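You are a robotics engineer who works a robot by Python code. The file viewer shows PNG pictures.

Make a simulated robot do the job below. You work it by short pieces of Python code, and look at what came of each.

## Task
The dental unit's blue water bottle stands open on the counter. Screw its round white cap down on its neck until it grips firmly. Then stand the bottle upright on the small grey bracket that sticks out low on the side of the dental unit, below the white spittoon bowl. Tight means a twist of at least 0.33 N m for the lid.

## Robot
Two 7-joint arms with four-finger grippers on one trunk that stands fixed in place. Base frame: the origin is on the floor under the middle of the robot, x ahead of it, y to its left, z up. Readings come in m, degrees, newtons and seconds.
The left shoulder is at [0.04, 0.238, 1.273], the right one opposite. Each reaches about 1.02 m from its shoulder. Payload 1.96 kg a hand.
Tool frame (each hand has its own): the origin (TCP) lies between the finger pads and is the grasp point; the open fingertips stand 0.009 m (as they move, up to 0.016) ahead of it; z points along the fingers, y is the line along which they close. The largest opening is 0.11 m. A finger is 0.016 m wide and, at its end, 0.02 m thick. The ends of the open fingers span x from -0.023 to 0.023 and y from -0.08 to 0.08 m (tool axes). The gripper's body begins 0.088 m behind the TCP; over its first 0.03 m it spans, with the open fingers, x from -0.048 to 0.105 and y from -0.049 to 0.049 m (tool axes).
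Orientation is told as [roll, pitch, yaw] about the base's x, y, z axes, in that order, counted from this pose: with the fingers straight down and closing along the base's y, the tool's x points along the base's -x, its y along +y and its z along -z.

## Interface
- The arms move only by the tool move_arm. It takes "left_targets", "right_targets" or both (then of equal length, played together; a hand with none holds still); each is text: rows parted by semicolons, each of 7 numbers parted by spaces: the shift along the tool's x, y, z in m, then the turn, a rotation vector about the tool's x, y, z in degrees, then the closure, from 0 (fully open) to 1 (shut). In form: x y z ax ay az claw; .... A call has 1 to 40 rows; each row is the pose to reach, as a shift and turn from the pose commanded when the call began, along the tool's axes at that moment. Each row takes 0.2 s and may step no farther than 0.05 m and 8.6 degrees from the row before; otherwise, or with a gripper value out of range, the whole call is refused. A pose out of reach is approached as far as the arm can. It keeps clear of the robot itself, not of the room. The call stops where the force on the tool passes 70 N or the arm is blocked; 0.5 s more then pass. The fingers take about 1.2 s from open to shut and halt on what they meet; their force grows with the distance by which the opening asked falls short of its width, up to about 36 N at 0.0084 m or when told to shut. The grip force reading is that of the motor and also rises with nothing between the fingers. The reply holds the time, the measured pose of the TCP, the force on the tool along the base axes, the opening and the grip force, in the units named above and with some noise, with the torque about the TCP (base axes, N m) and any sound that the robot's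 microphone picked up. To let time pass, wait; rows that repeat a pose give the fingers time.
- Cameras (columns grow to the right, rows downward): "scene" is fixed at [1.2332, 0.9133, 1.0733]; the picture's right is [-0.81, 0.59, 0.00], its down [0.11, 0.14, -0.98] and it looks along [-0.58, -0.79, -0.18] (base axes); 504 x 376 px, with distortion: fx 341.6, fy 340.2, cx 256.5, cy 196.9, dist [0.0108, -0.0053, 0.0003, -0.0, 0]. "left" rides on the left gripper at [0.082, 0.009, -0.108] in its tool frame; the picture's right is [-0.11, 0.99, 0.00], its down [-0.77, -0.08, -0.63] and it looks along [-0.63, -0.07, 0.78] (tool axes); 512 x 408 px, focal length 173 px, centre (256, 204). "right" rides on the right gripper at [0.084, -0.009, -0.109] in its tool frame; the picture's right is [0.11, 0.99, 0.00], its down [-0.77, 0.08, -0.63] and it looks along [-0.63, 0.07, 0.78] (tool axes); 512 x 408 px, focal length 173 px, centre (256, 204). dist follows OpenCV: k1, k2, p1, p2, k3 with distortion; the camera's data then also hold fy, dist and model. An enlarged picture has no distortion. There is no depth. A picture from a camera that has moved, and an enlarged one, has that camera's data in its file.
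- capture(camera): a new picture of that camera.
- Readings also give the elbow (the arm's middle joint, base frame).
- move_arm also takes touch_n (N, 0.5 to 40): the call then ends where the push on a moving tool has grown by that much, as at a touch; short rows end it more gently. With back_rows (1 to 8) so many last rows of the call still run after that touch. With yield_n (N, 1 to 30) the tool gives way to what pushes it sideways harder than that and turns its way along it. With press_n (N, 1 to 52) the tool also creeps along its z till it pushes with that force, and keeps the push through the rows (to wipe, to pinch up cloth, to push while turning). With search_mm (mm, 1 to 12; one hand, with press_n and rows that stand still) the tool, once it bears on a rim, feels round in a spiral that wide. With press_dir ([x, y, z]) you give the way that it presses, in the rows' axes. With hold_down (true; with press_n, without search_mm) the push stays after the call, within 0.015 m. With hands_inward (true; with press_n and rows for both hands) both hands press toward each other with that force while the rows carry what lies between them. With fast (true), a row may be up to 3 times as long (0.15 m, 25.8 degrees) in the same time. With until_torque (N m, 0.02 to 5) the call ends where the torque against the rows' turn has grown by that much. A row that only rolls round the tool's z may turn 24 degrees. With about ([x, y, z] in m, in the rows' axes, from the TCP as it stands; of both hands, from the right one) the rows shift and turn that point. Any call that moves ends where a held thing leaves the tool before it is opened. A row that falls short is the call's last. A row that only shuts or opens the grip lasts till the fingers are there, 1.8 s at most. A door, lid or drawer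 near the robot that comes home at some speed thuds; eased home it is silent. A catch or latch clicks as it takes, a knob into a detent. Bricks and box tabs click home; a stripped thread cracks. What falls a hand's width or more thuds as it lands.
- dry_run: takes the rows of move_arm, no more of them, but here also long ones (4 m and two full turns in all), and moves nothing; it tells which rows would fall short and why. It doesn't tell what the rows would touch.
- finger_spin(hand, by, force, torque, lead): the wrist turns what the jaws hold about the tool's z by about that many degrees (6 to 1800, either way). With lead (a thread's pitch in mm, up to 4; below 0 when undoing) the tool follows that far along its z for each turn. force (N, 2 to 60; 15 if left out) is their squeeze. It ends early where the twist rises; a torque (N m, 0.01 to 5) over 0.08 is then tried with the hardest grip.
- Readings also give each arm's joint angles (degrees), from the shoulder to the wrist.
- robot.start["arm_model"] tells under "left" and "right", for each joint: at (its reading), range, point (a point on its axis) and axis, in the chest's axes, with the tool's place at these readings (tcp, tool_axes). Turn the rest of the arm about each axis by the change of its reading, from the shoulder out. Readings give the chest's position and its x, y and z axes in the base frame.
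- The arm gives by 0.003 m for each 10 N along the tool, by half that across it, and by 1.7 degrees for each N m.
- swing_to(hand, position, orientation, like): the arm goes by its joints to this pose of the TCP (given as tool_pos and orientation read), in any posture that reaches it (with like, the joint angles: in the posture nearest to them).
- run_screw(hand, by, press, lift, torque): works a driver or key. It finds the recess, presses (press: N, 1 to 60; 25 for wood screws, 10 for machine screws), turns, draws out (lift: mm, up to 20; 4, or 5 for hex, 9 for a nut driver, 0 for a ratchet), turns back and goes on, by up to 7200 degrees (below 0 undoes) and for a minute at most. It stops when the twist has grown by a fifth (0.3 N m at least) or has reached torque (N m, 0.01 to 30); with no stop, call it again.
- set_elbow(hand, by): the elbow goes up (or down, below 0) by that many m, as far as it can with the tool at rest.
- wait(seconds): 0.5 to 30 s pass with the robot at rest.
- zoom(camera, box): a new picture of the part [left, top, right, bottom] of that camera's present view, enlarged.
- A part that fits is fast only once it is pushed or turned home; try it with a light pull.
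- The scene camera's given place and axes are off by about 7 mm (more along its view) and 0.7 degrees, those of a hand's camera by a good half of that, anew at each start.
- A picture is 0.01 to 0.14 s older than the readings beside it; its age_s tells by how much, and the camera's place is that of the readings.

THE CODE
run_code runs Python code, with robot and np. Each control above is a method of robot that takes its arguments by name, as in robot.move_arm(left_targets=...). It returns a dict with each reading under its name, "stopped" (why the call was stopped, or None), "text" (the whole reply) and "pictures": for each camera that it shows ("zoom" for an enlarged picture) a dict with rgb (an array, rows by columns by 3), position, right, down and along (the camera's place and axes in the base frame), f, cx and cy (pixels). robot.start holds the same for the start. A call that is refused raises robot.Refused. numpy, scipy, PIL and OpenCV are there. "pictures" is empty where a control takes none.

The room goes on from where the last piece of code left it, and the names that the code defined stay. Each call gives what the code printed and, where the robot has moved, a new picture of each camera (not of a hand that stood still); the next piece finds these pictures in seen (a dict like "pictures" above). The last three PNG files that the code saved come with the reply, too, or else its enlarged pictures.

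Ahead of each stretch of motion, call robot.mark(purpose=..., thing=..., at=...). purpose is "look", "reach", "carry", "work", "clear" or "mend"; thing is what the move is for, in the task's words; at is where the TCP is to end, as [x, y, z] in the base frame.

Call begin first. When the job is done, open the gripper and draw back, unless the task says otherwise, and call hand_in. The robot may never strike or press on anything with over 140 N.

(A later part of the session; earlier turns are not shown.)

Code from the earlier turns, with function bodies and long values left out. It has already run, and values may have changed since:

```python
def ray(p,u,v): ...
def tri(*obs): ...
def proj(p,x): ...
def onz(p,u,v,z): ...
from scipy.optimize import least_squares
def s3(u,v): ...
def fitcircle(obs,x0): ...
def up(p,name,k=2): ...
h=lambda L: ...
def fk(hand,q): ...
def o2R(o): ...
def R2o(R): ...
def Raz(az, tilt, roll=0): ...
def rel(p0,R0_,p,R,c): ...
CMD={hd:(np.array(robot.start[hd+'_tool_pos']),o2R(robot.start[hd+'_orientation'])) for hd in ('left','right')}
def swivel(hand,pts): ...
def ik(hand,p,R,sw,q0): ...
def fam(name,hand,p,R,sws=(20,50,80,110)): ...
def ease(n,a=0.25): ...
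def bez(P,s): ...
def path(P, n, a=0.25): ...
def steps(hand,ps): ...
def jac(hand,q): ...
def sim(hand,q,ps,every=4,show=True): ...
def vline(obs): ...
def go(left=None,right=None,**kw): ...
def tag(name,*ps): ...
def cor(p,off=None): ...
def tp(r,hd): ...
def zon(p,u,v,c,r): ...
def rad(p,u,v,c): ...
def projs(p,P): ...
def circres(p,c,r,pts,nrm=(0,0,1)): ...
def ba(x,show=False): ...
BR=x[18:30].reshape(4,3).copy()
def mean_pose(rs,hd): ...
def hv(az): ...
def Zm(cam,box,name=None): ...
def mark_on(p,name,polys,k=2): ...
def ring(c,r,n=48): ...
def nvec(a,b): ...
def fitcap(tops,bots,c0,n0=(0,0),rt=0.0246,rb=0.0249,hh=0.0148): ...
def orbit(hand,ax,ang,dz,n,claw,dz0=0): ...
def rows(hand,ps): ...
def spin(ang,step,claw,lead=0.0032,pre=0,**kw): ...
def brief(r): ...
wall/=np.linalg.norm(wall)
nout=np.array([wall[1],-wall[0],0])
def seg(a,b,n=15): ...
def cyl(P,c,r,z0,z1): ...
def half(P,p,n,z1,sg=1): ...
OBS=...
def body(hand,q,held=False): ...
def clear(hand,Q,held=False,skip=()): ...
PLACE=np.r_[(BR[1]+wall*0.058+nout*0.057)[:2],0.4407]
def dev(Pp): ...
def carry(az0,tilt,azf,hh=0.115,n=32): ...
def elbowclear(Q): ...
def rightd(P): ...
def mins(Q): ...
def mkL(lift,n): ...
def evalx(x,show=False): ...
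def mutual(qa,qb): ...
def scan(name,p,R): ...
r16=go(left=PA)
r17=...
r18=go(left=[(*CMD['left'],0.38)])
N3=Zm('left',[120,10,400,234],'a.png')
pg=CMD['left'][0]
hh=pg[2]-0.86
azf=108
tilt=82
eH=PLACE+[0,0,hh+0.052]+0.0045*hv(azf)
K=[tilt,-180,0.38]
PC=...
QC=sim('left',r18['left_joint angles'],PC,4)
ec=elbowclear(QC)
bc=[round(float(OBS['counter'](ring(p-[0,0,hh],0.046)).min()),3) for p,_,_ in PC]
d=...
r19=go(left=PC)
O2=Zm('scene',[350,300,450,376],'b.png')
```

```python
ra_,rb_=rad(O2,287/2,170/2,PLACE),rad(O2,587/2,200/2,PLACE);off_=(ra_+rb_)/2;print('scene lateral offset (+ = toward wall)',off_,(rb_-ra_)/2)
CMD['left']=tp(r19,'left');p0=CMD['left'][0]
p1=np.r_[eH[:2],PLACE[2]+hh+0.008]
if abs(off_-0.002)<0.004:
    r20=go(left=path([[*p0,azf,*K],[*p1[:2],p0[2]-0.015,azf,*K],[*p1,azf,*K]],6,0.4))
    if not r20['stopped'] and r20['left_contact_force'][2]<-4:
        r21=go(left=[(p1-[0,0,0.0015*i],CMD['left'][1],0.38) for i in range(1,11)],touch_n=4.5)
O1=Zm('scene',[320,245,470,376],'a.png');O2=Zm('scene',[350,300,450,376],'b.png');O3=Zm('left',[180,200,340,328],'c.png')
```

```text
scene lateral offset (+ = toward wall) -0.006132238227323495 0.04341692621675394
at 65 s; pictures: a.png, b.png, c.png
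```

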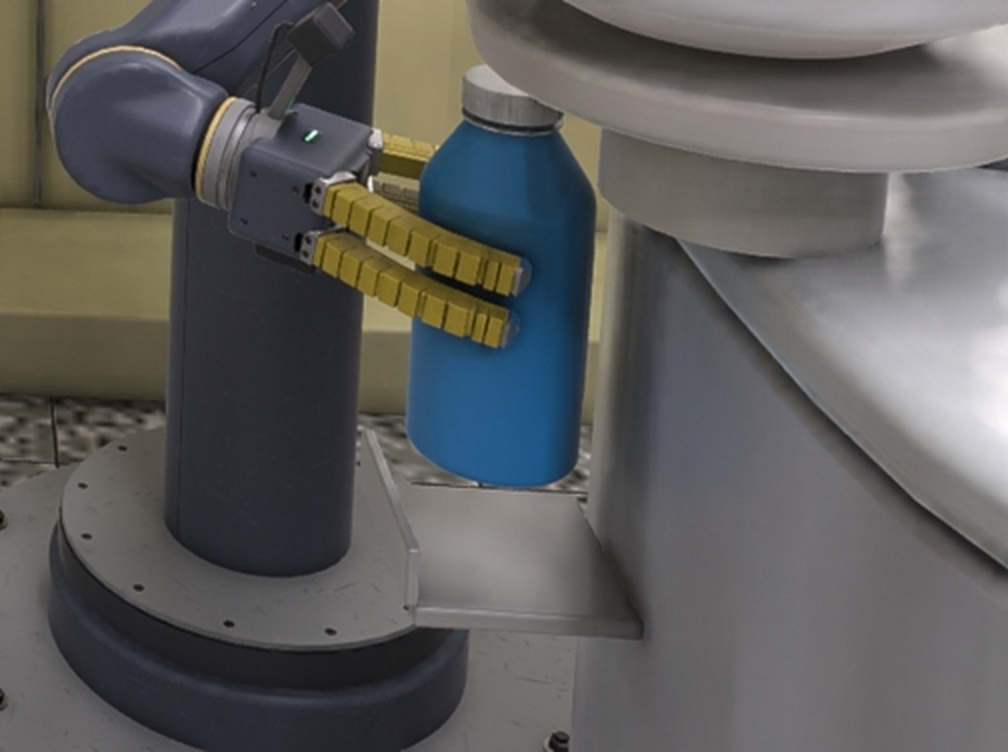

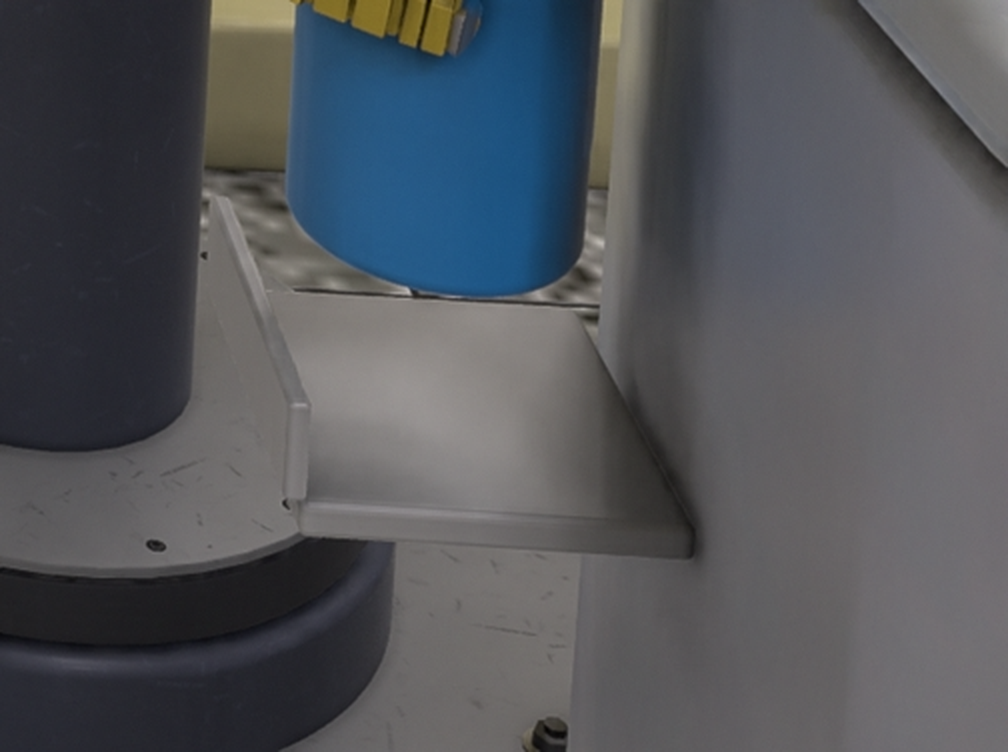

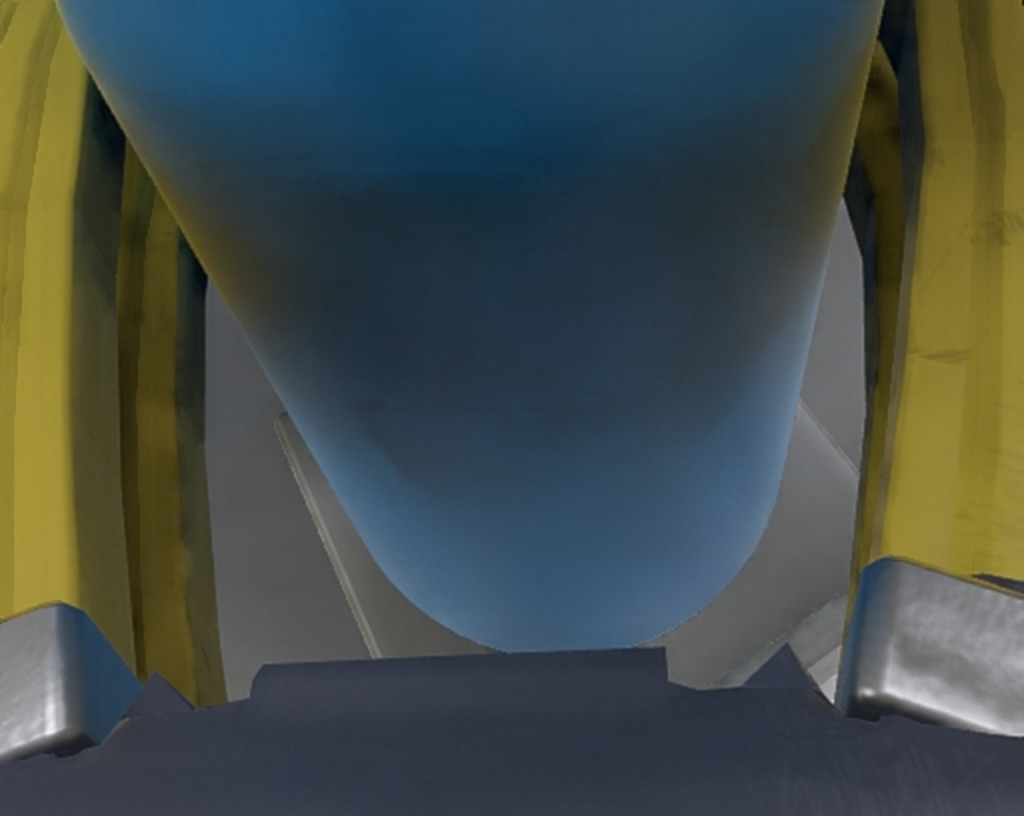

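```python
P,R=tp(r19,'left');Pg,Rg=tp(r18,'left')
f=least_squares(lambda x:np.r_[circres(cor(N3),x,0.0245,h([(192,195),(640,120),(400,130),(420,185),(300,202),(550,107),(280,158),(550,160)]))/3,[(abs(rad(N3,u/2,v/2,x))-0.0437)/0.0005 for u,v in ((243,650),(300,780),(736,620),(708,780))]],[0.70,-0.083,1.07],x_scale=1e-3);print('bottle at grip',f.x,f.fun.round(1),Pg)
baseT=Rg.T@(np.r_[f.x[:2],0.86]-Pg);base=P+R@baseT;print('base now',base,(base-BR[1])@nout,(base-BR[1])@wall)
flat=BR.copy();flat[:,2]=0.4407
polys=[BR,seg(flat[0],flat[2]),seg(flat[1],flat[3]),seg(BR[2],BR[3]),ring(base+[0,0,0.004],0.0437)]
mark_on(O2,'a.png',polys);mark_on(O3,'b.png',polys)
print(2*projs(cor(O2),BR))
```

```text
bottle at grip [ 0.69929584 -0.08406289  1.0682521 ] [ 1.2 -0.5  0.3  0.   0.4  0.9 -0.1  0.2 -2.7  1.7 -0.9  1.3] [ 0.7057 -0.0824  0.9731]
base now [0.3052139  0.37985229 0.4923902 ] 0.05671580084623705 0.05461332916590803
[[692.01558374 526.79045999]
 [575.25976534 311.63080171]
 [298.71959931 406.17320493]
 [217.60689859 197.22900772]]
at 65 s; pictures: a.png, b.png
```

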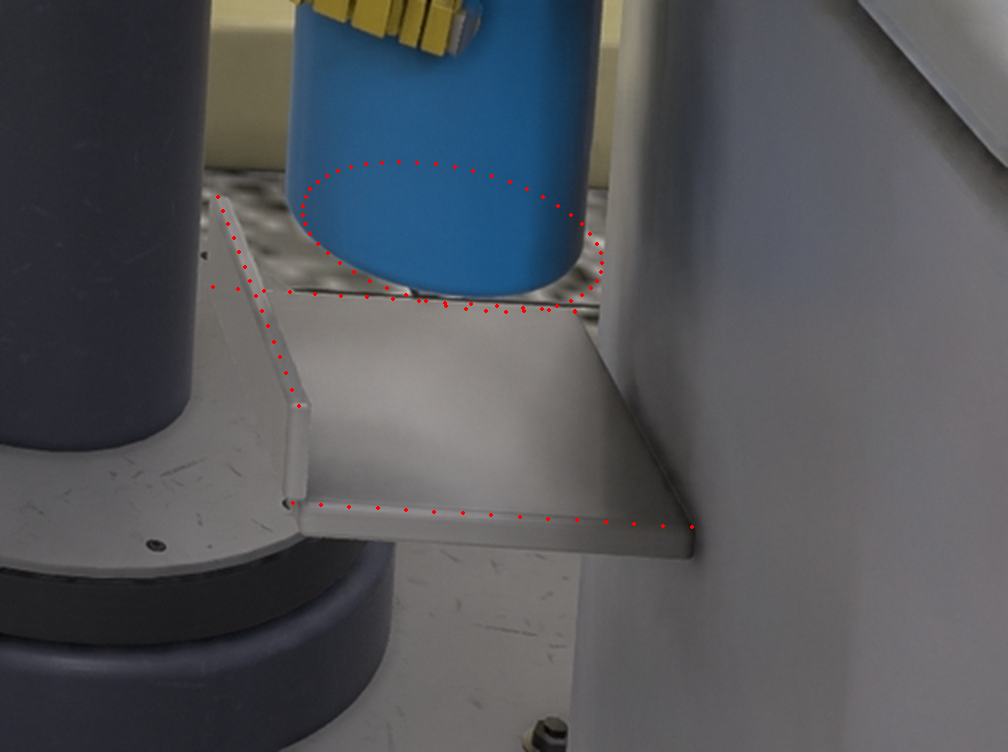

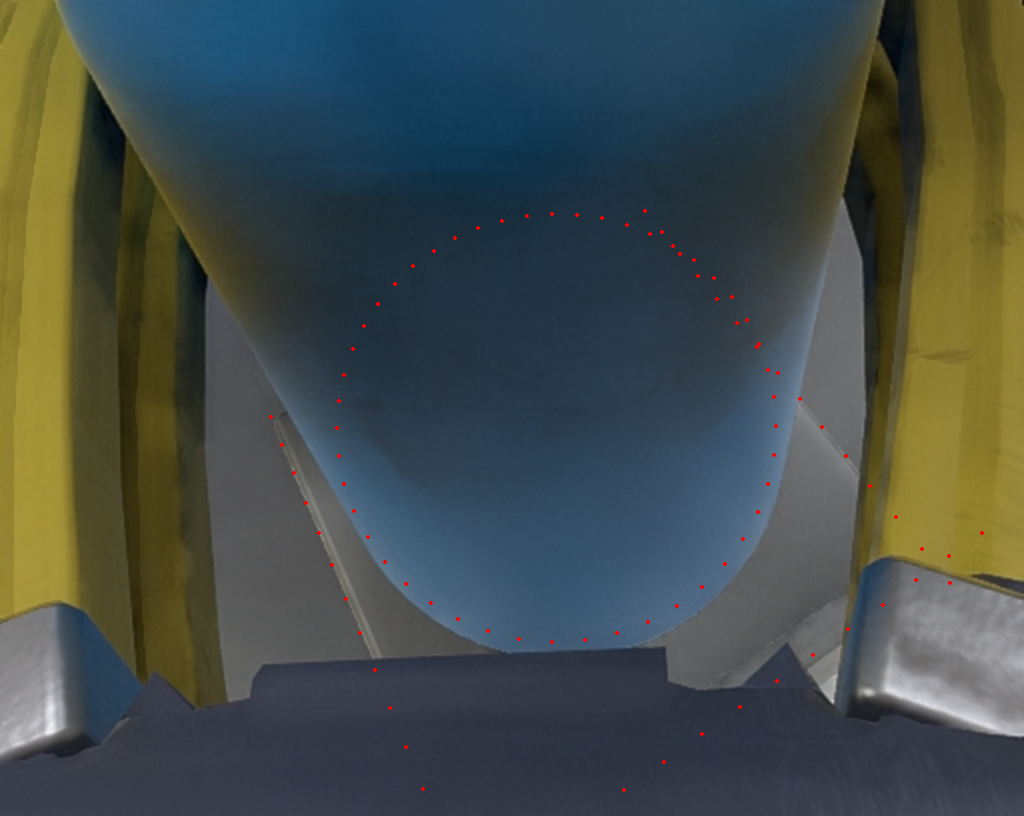

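```python
p1=p0-0.0035*nout+0.003*wall;p1[2]=p0[2]-0.045
r20=go(left=path([[*p0,azf,*K],[*p1[:2],p0[2]-0.012,azf,*K],[*p1,azf,*K]],6,0.4))
if not r20['stopped'] and r20['left_contact_force'][2]<-4:
    r21=go(left=[(p1-[0,0,0.0015*i],CMD['left'][1],0.38) for i in range(1,12)],touch_n=4.5)
O1=Zm('scene',[320,245,470,376],'a.png');O2=Zm('scene',[350,300,450,376],'b.png');O3=Zm('left',[180,200,340,328],'c.png')
```

```text
time: 66.9
left_tool_pos: [0.3016, 0.389, 0.5608]
left_orientation: [1.5, 81.7, -70.5]
left_contact_force: [0.2, 0.1, -4.8]
left_torque: [0.03, -0.01, 0.0]
left_opening: 0.0873
left_finger_force: 33.9
left_joint angles: [7.9, -3.4, -5.0, 41.7, -22.8, -130.4, 2.3]
left_elbow: [0.1325, 0.2104, 0.8386]
right_tool_pos: [0.6377, -0.4289, 1.099]
right_orientation: [-1.4, 76.4, -176.8]
right_contact_force: [-0.5, 0.1, 0.5]
right_torque: [-0.01, 0.0, 0.04]
right_opening: 0.1099
right_finger_force: 0.0
right_joint angles: [89.7, 76.9, -110.3, 122.0, 1.9, -47.5, -66.4]
right_elbow: [0.1713, -0.6614, 1.2629]
left joints allow a turn about the tool's z of: [220.0, -160.0]
chest position: [-0.0002, -0.0009, 1.2734]
chest axes: [[1.0, 0.0, 0.0], [0.0, 1.0, -0.0001], [0.0, 0.0001, 1.0]]
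time: 69.2
left_tool_pos: [0.3031, 0.3903, 0.5486]
left_orientation: [1.4, 81.8, -70.7]
left_contact_force: [0.4, 0.6, -5.1]
left_torque: [0.04, 0.04, -0.03]
left_opening: 0.0873
left_finger_force: 32.3
left_joint angles: [10.1, -3.4, -5.1, 36.0, -23.1, -128.3, 4.4]
left_elbow: [0.1512, 0.2089, 0.8414]
right_tool_pos: [0.6377, -0.4289, 1.0989]
right_orientation: [-1.4, 76.4, -176.8]
right_contact_force: [-0.3, -0.3, -0.1]
right_torque: [0.02, 0.01, 0.0]
right_opening: 0.1099
right_finger_force: 0.1
right_joint angles: [89.7, 76.9, -110.3, 122.0, 1.9, -47.4, -66.4]
right_elbow: [0.1713, -0.6614, 1.2629]
left joints allow a turn about the tool's z of: [210.0, -170.0]
chest position: [-0.0001, -0.0008, 1.2734]
chest axes: [[1.0, 0.0, -0.0001], [0.0, 1.0, -0.0001], [0.0001, 0.0001, 1.0]]
stopped in row 9 (left hand): the force on the tool changed by as much as was asked; the commanded pose now lies on the row's line, as far along as the tool got
at 69 s; pictures: scene, left, a.png, b.png, c.png
```

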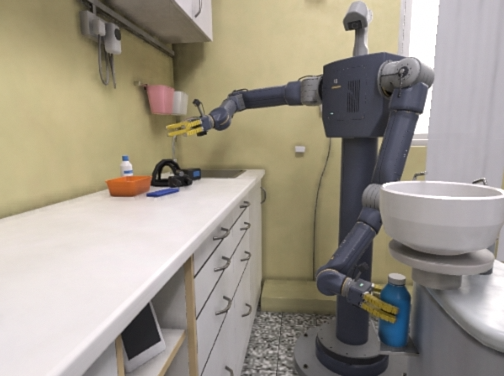

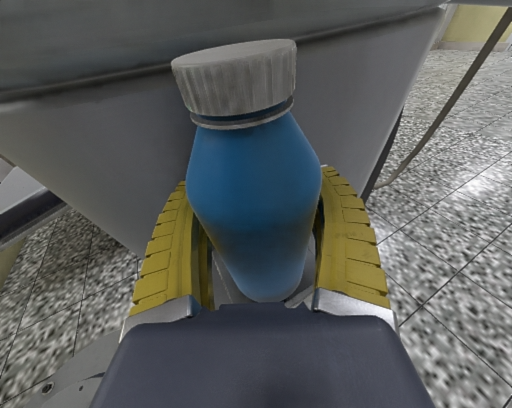

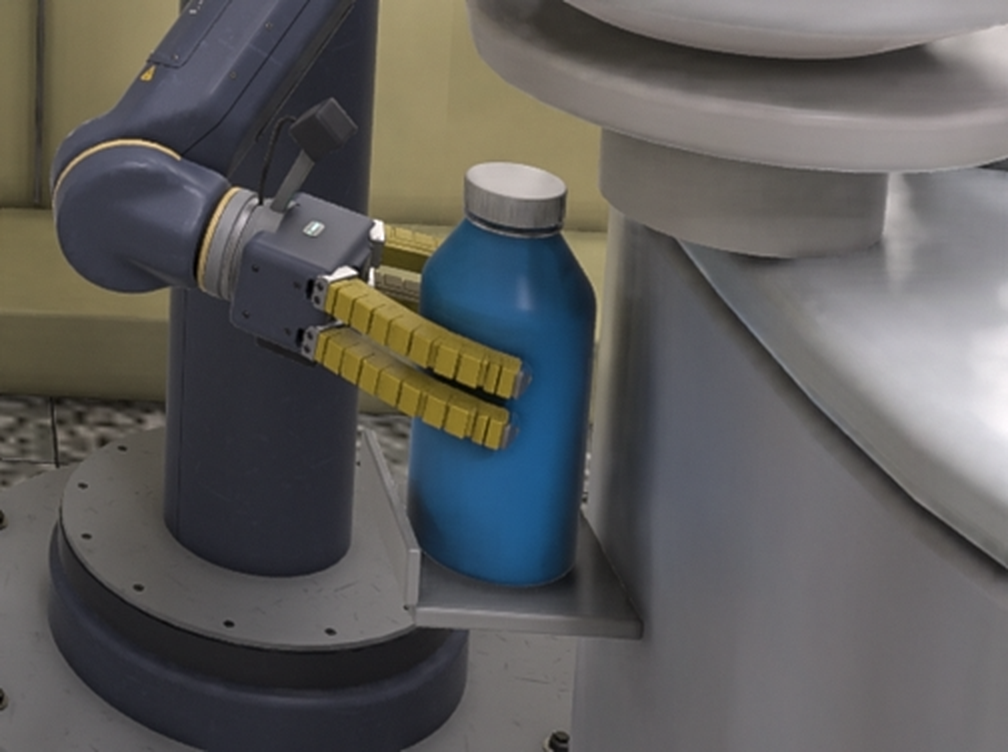

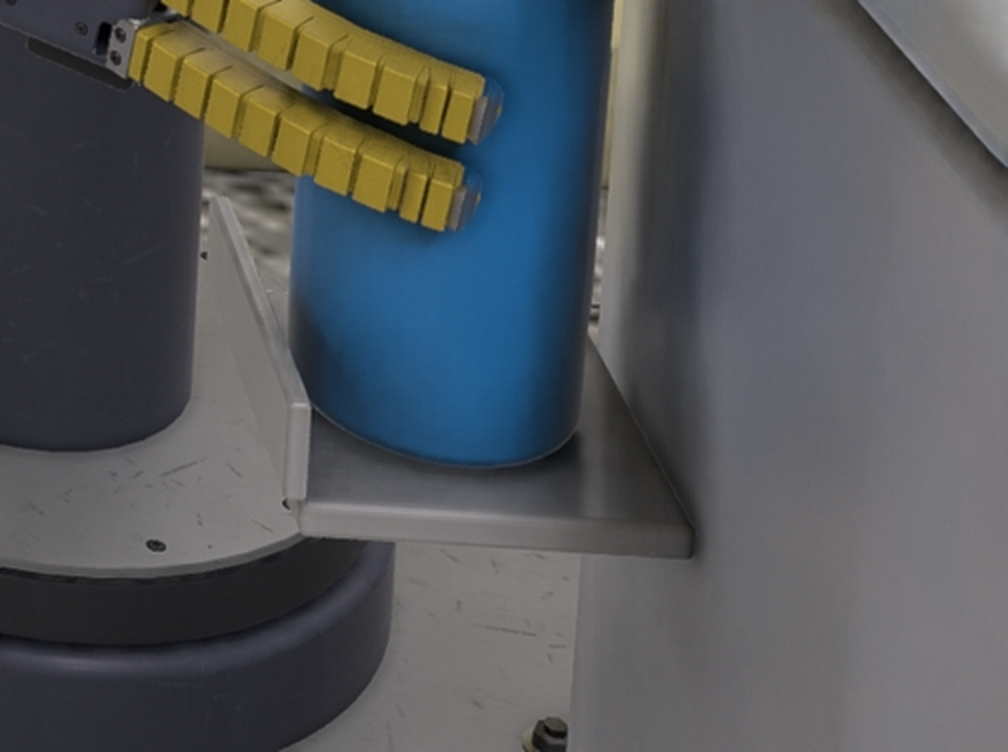

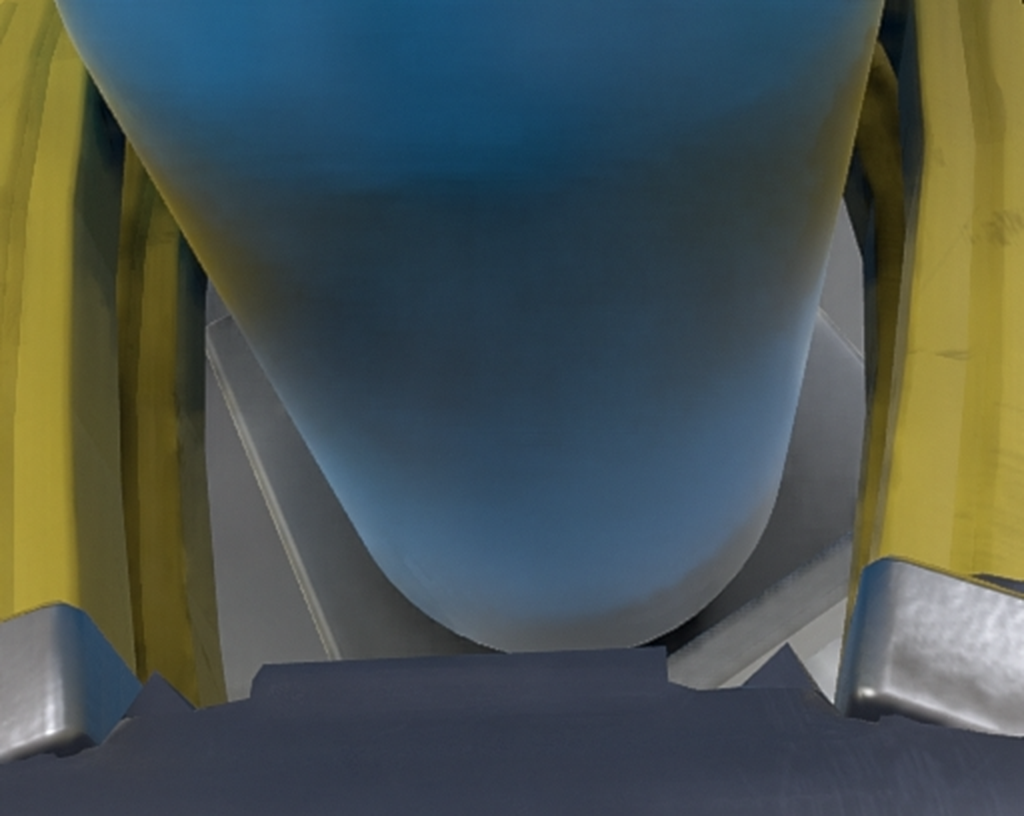

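```python
CMD['left']=(CMD['left'][0],Raz(azf,82,-180))
p2=CMD['left'][0]-[0,0,0.0016]
r22=go(left=[(p2,CMD['left'][1],0.38)])
PW=path([[*p2,azf,82,-180,0.04],[*(p2-0.07*hv(azf)+[0,0,0.025]),azf,82,-180,0.04],[*(p2-0.135*hv(azf)+[0,0,0.07]),azf-4,80,-180,0.0]],11,0.35)
QW=sim('left',r22['left_joint angles'],PW,4);print(elbowclear(QW),clear('left',QW,skip=('bottle',)))
d=robot.dry_run(left_targets=rows('left',PW))['text'];print(d)
if r22['left_contact_force'][2]>-2.5 and 'every row' in d:
    robot.mark(purpose='clear',thing='blue water bottle on the bracket',at=PW[-1][0].round(3).tolist())
    r23=go(left=[(*CMD['left'],0.04)])
    if not r23['stopped'] and np.linalg.norm(r23['left_contact_force'])<3: r24=go(left=PW)
P1=Zm('scene',[320,245,470,376],'a.png');P3=Zm('left',[140,70,380,262],'c.png')
```

```text
time: 69.7
left_tool_pos: [0.3037, 0.3893, 0.5501]
left_orientation: [-0.5, 81.8, -72.6]
left_contact_force: [-0.4, -1.1, 1.2]
left_torque: [0.07, 0.14, 0.03]
left_opening: 0.0873
left_finger_force: 32.4
left_joint angles: [10.4, -3.4, -5.1, 35.3, -23.1, -128.3, 4.4]
left_elbow: [0.148, 0.2076, 0.8421]
right_tool_pos: [0.6376, -0.4292, 1.0989]
right_orientation: [-1.4, 76.4, -176.8]
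right_contact_force: [0.2, -0.4, -0.3]
right_torque: [-0.02, -0.04, 0.02]
right_opening: 0.1099
right_finger_force: 0.0
right_joint angles: [89.7, 76.9, -110.3, 122.0, 1.9, -47.4, -66.4]
right_elbow: [0.1713, -0.6614, 1.2629]
left joints allow a turn about the tool's z of: [200.0, -170.0]
chest position: [-0.0002, -0.0011, 1.2734]
chest axes: [[1.0, -0.0001, 0.0], [0.0001, 1.0, 0.0001], [0.0, -0.0001, 1.0]]
3 [  11   -7   -4   38  -24 -133    5] tcp [0.317 0.349 0.565] wrist [0.38 0.13 0.6 ] elbow [0.15 0.18 0.85] sw -13
7 [   8  -12   -5   47  -25 -139    3] tcp [0.337 0.286 0.6  ] wrist [0.4  0.07 0.64] elbow [0.14 0.14 0.85] sw -22
10 [   7  -14   -6   51  -26 -141    1] tcp [0.345 0.262 0.617] wrist [0.4  0.04 0.66] elbow [0.13 0.13 0.85] sw -24
{'bowl': 0.141, 'pipe': 0.09, 'column': 0.035, 'counter': 0.364} {'plate': (0.091, 'cam', 0), 'pipe': (0.078, 'fing', 3), 'unit': (0.005, 'fing', 0), 'column': (0.03, 'elbow', 10)}
every row is in reach
time: 70.8
left_tool_pos: [0.3036, 0.3895, 0.5504]
left_orientation: [-0.7, 81.9, -72.7]
left_contact_force: [0.4, 0.5, -0.1]
left_mean force: [0.37, -0.03, -1.65]
left_torque: [-0.02, -0.01, 0.01]
left_opening: 0.1057
left_finger_force: 0.9
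left_joint angles: [10.4, -3.4, -5.1, 35.4, -23.1, -128.3, 4.4]
left_elbow: [0.148, 0.2076, 0.8421]
right_tool_pos: [0.6377, -0.429, 1.0989]
right_orientation: [-1.4, 76.4, -176.8]
right_contact_force: [0.5, 0.4, -0.4]
right_mean force: [0.47, 0.01, 0.02]
right_torque: [0.0, 0.01, 0.0]
right_opening: 0.1099
right_finger_force: 0.1
right_joint angles: [89.7, 76.9, -110.3, 122.0, 1.9, -47.4, -66.4]
right_elbow: [0.1713, -0.6614, 1.2629]
left joints allow a turn about the tool's z of: [210.0, -170.0]
chest position: [-0.0002, -0.001, 1.2734]
chest axes: [[1.0, 0.0, 0.0], [0.0, 1.0, 0.0], [0.0, 0.0, 1.0]]
time: 75.0
left_tool_pos: [0.345, 0.2605, 0.6184]
left_orientation: [2.3, 79.7, -73.6]
left_contact_force: [-0.1, 0.1, 0.1]
left_torque: [0.02, 0.04, 0.01]
left_opening: 0.1084
left_finger_force: 0.1
left_joint angles: [8.6, -8.0, -20.8, 51.7, 6.3, -161.2, 20.3]
left_elbow: [0.1367, 0.1619, 0.8455]
right_tool_pos: [0.6376, -0.429, 1.099]
right_orientation: [-1.4, 76.4, -176.8]
right_contact_force: [0.0, -0.3, 0.5]
right_torque: [-0.01, 0.0, 0.0]
right_opening: 0.1099
right_finger_force: 0.0
right_joint angles: [89.6, 76.9, -110.3, 122.0, 1.9, -47.4, -66.4]
right_elbow: [0.1713, -0.6614, 1.2629]
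left joints allow a turn about the tool's z of: [190.0, 0.0]
chest position: [-0.0003, -0.001, 1.2734]
chest axes: [[1.0, 0.0, 0.0001], [0.0, 1.0, 0.0], [-0.0001, 0.0, 1.0]]
at 75 s; pictures: scene, left, a.png, c.png
```

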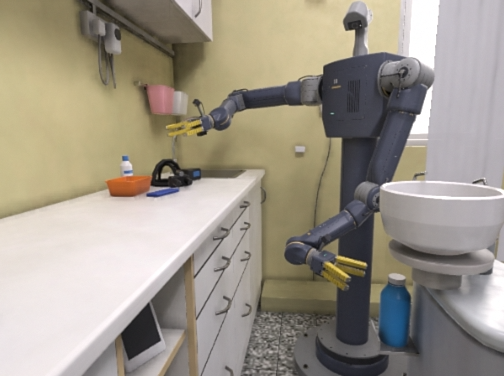

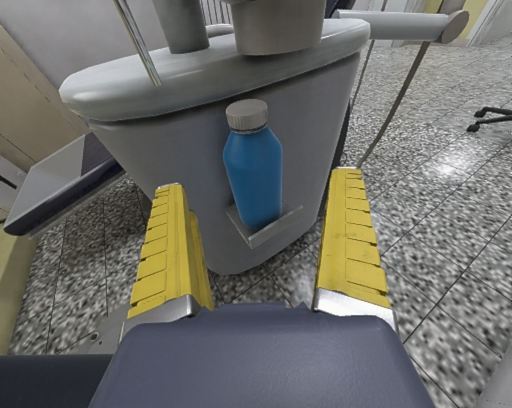

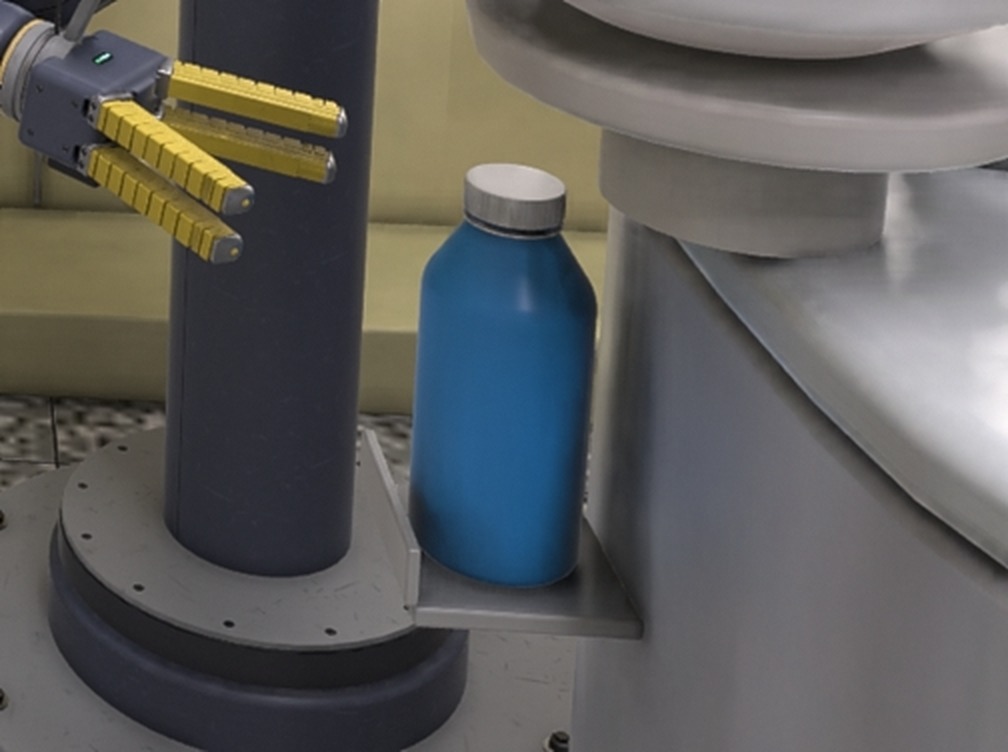

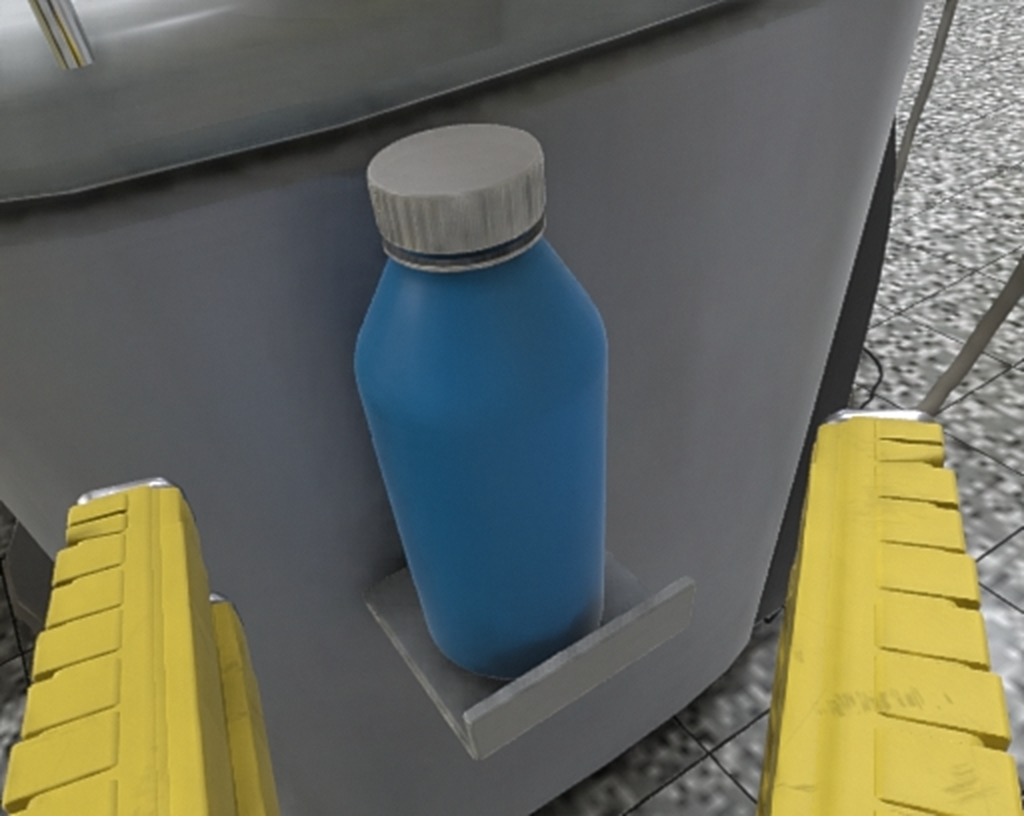

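Request:
hand_in()

```text
Handed in.
```

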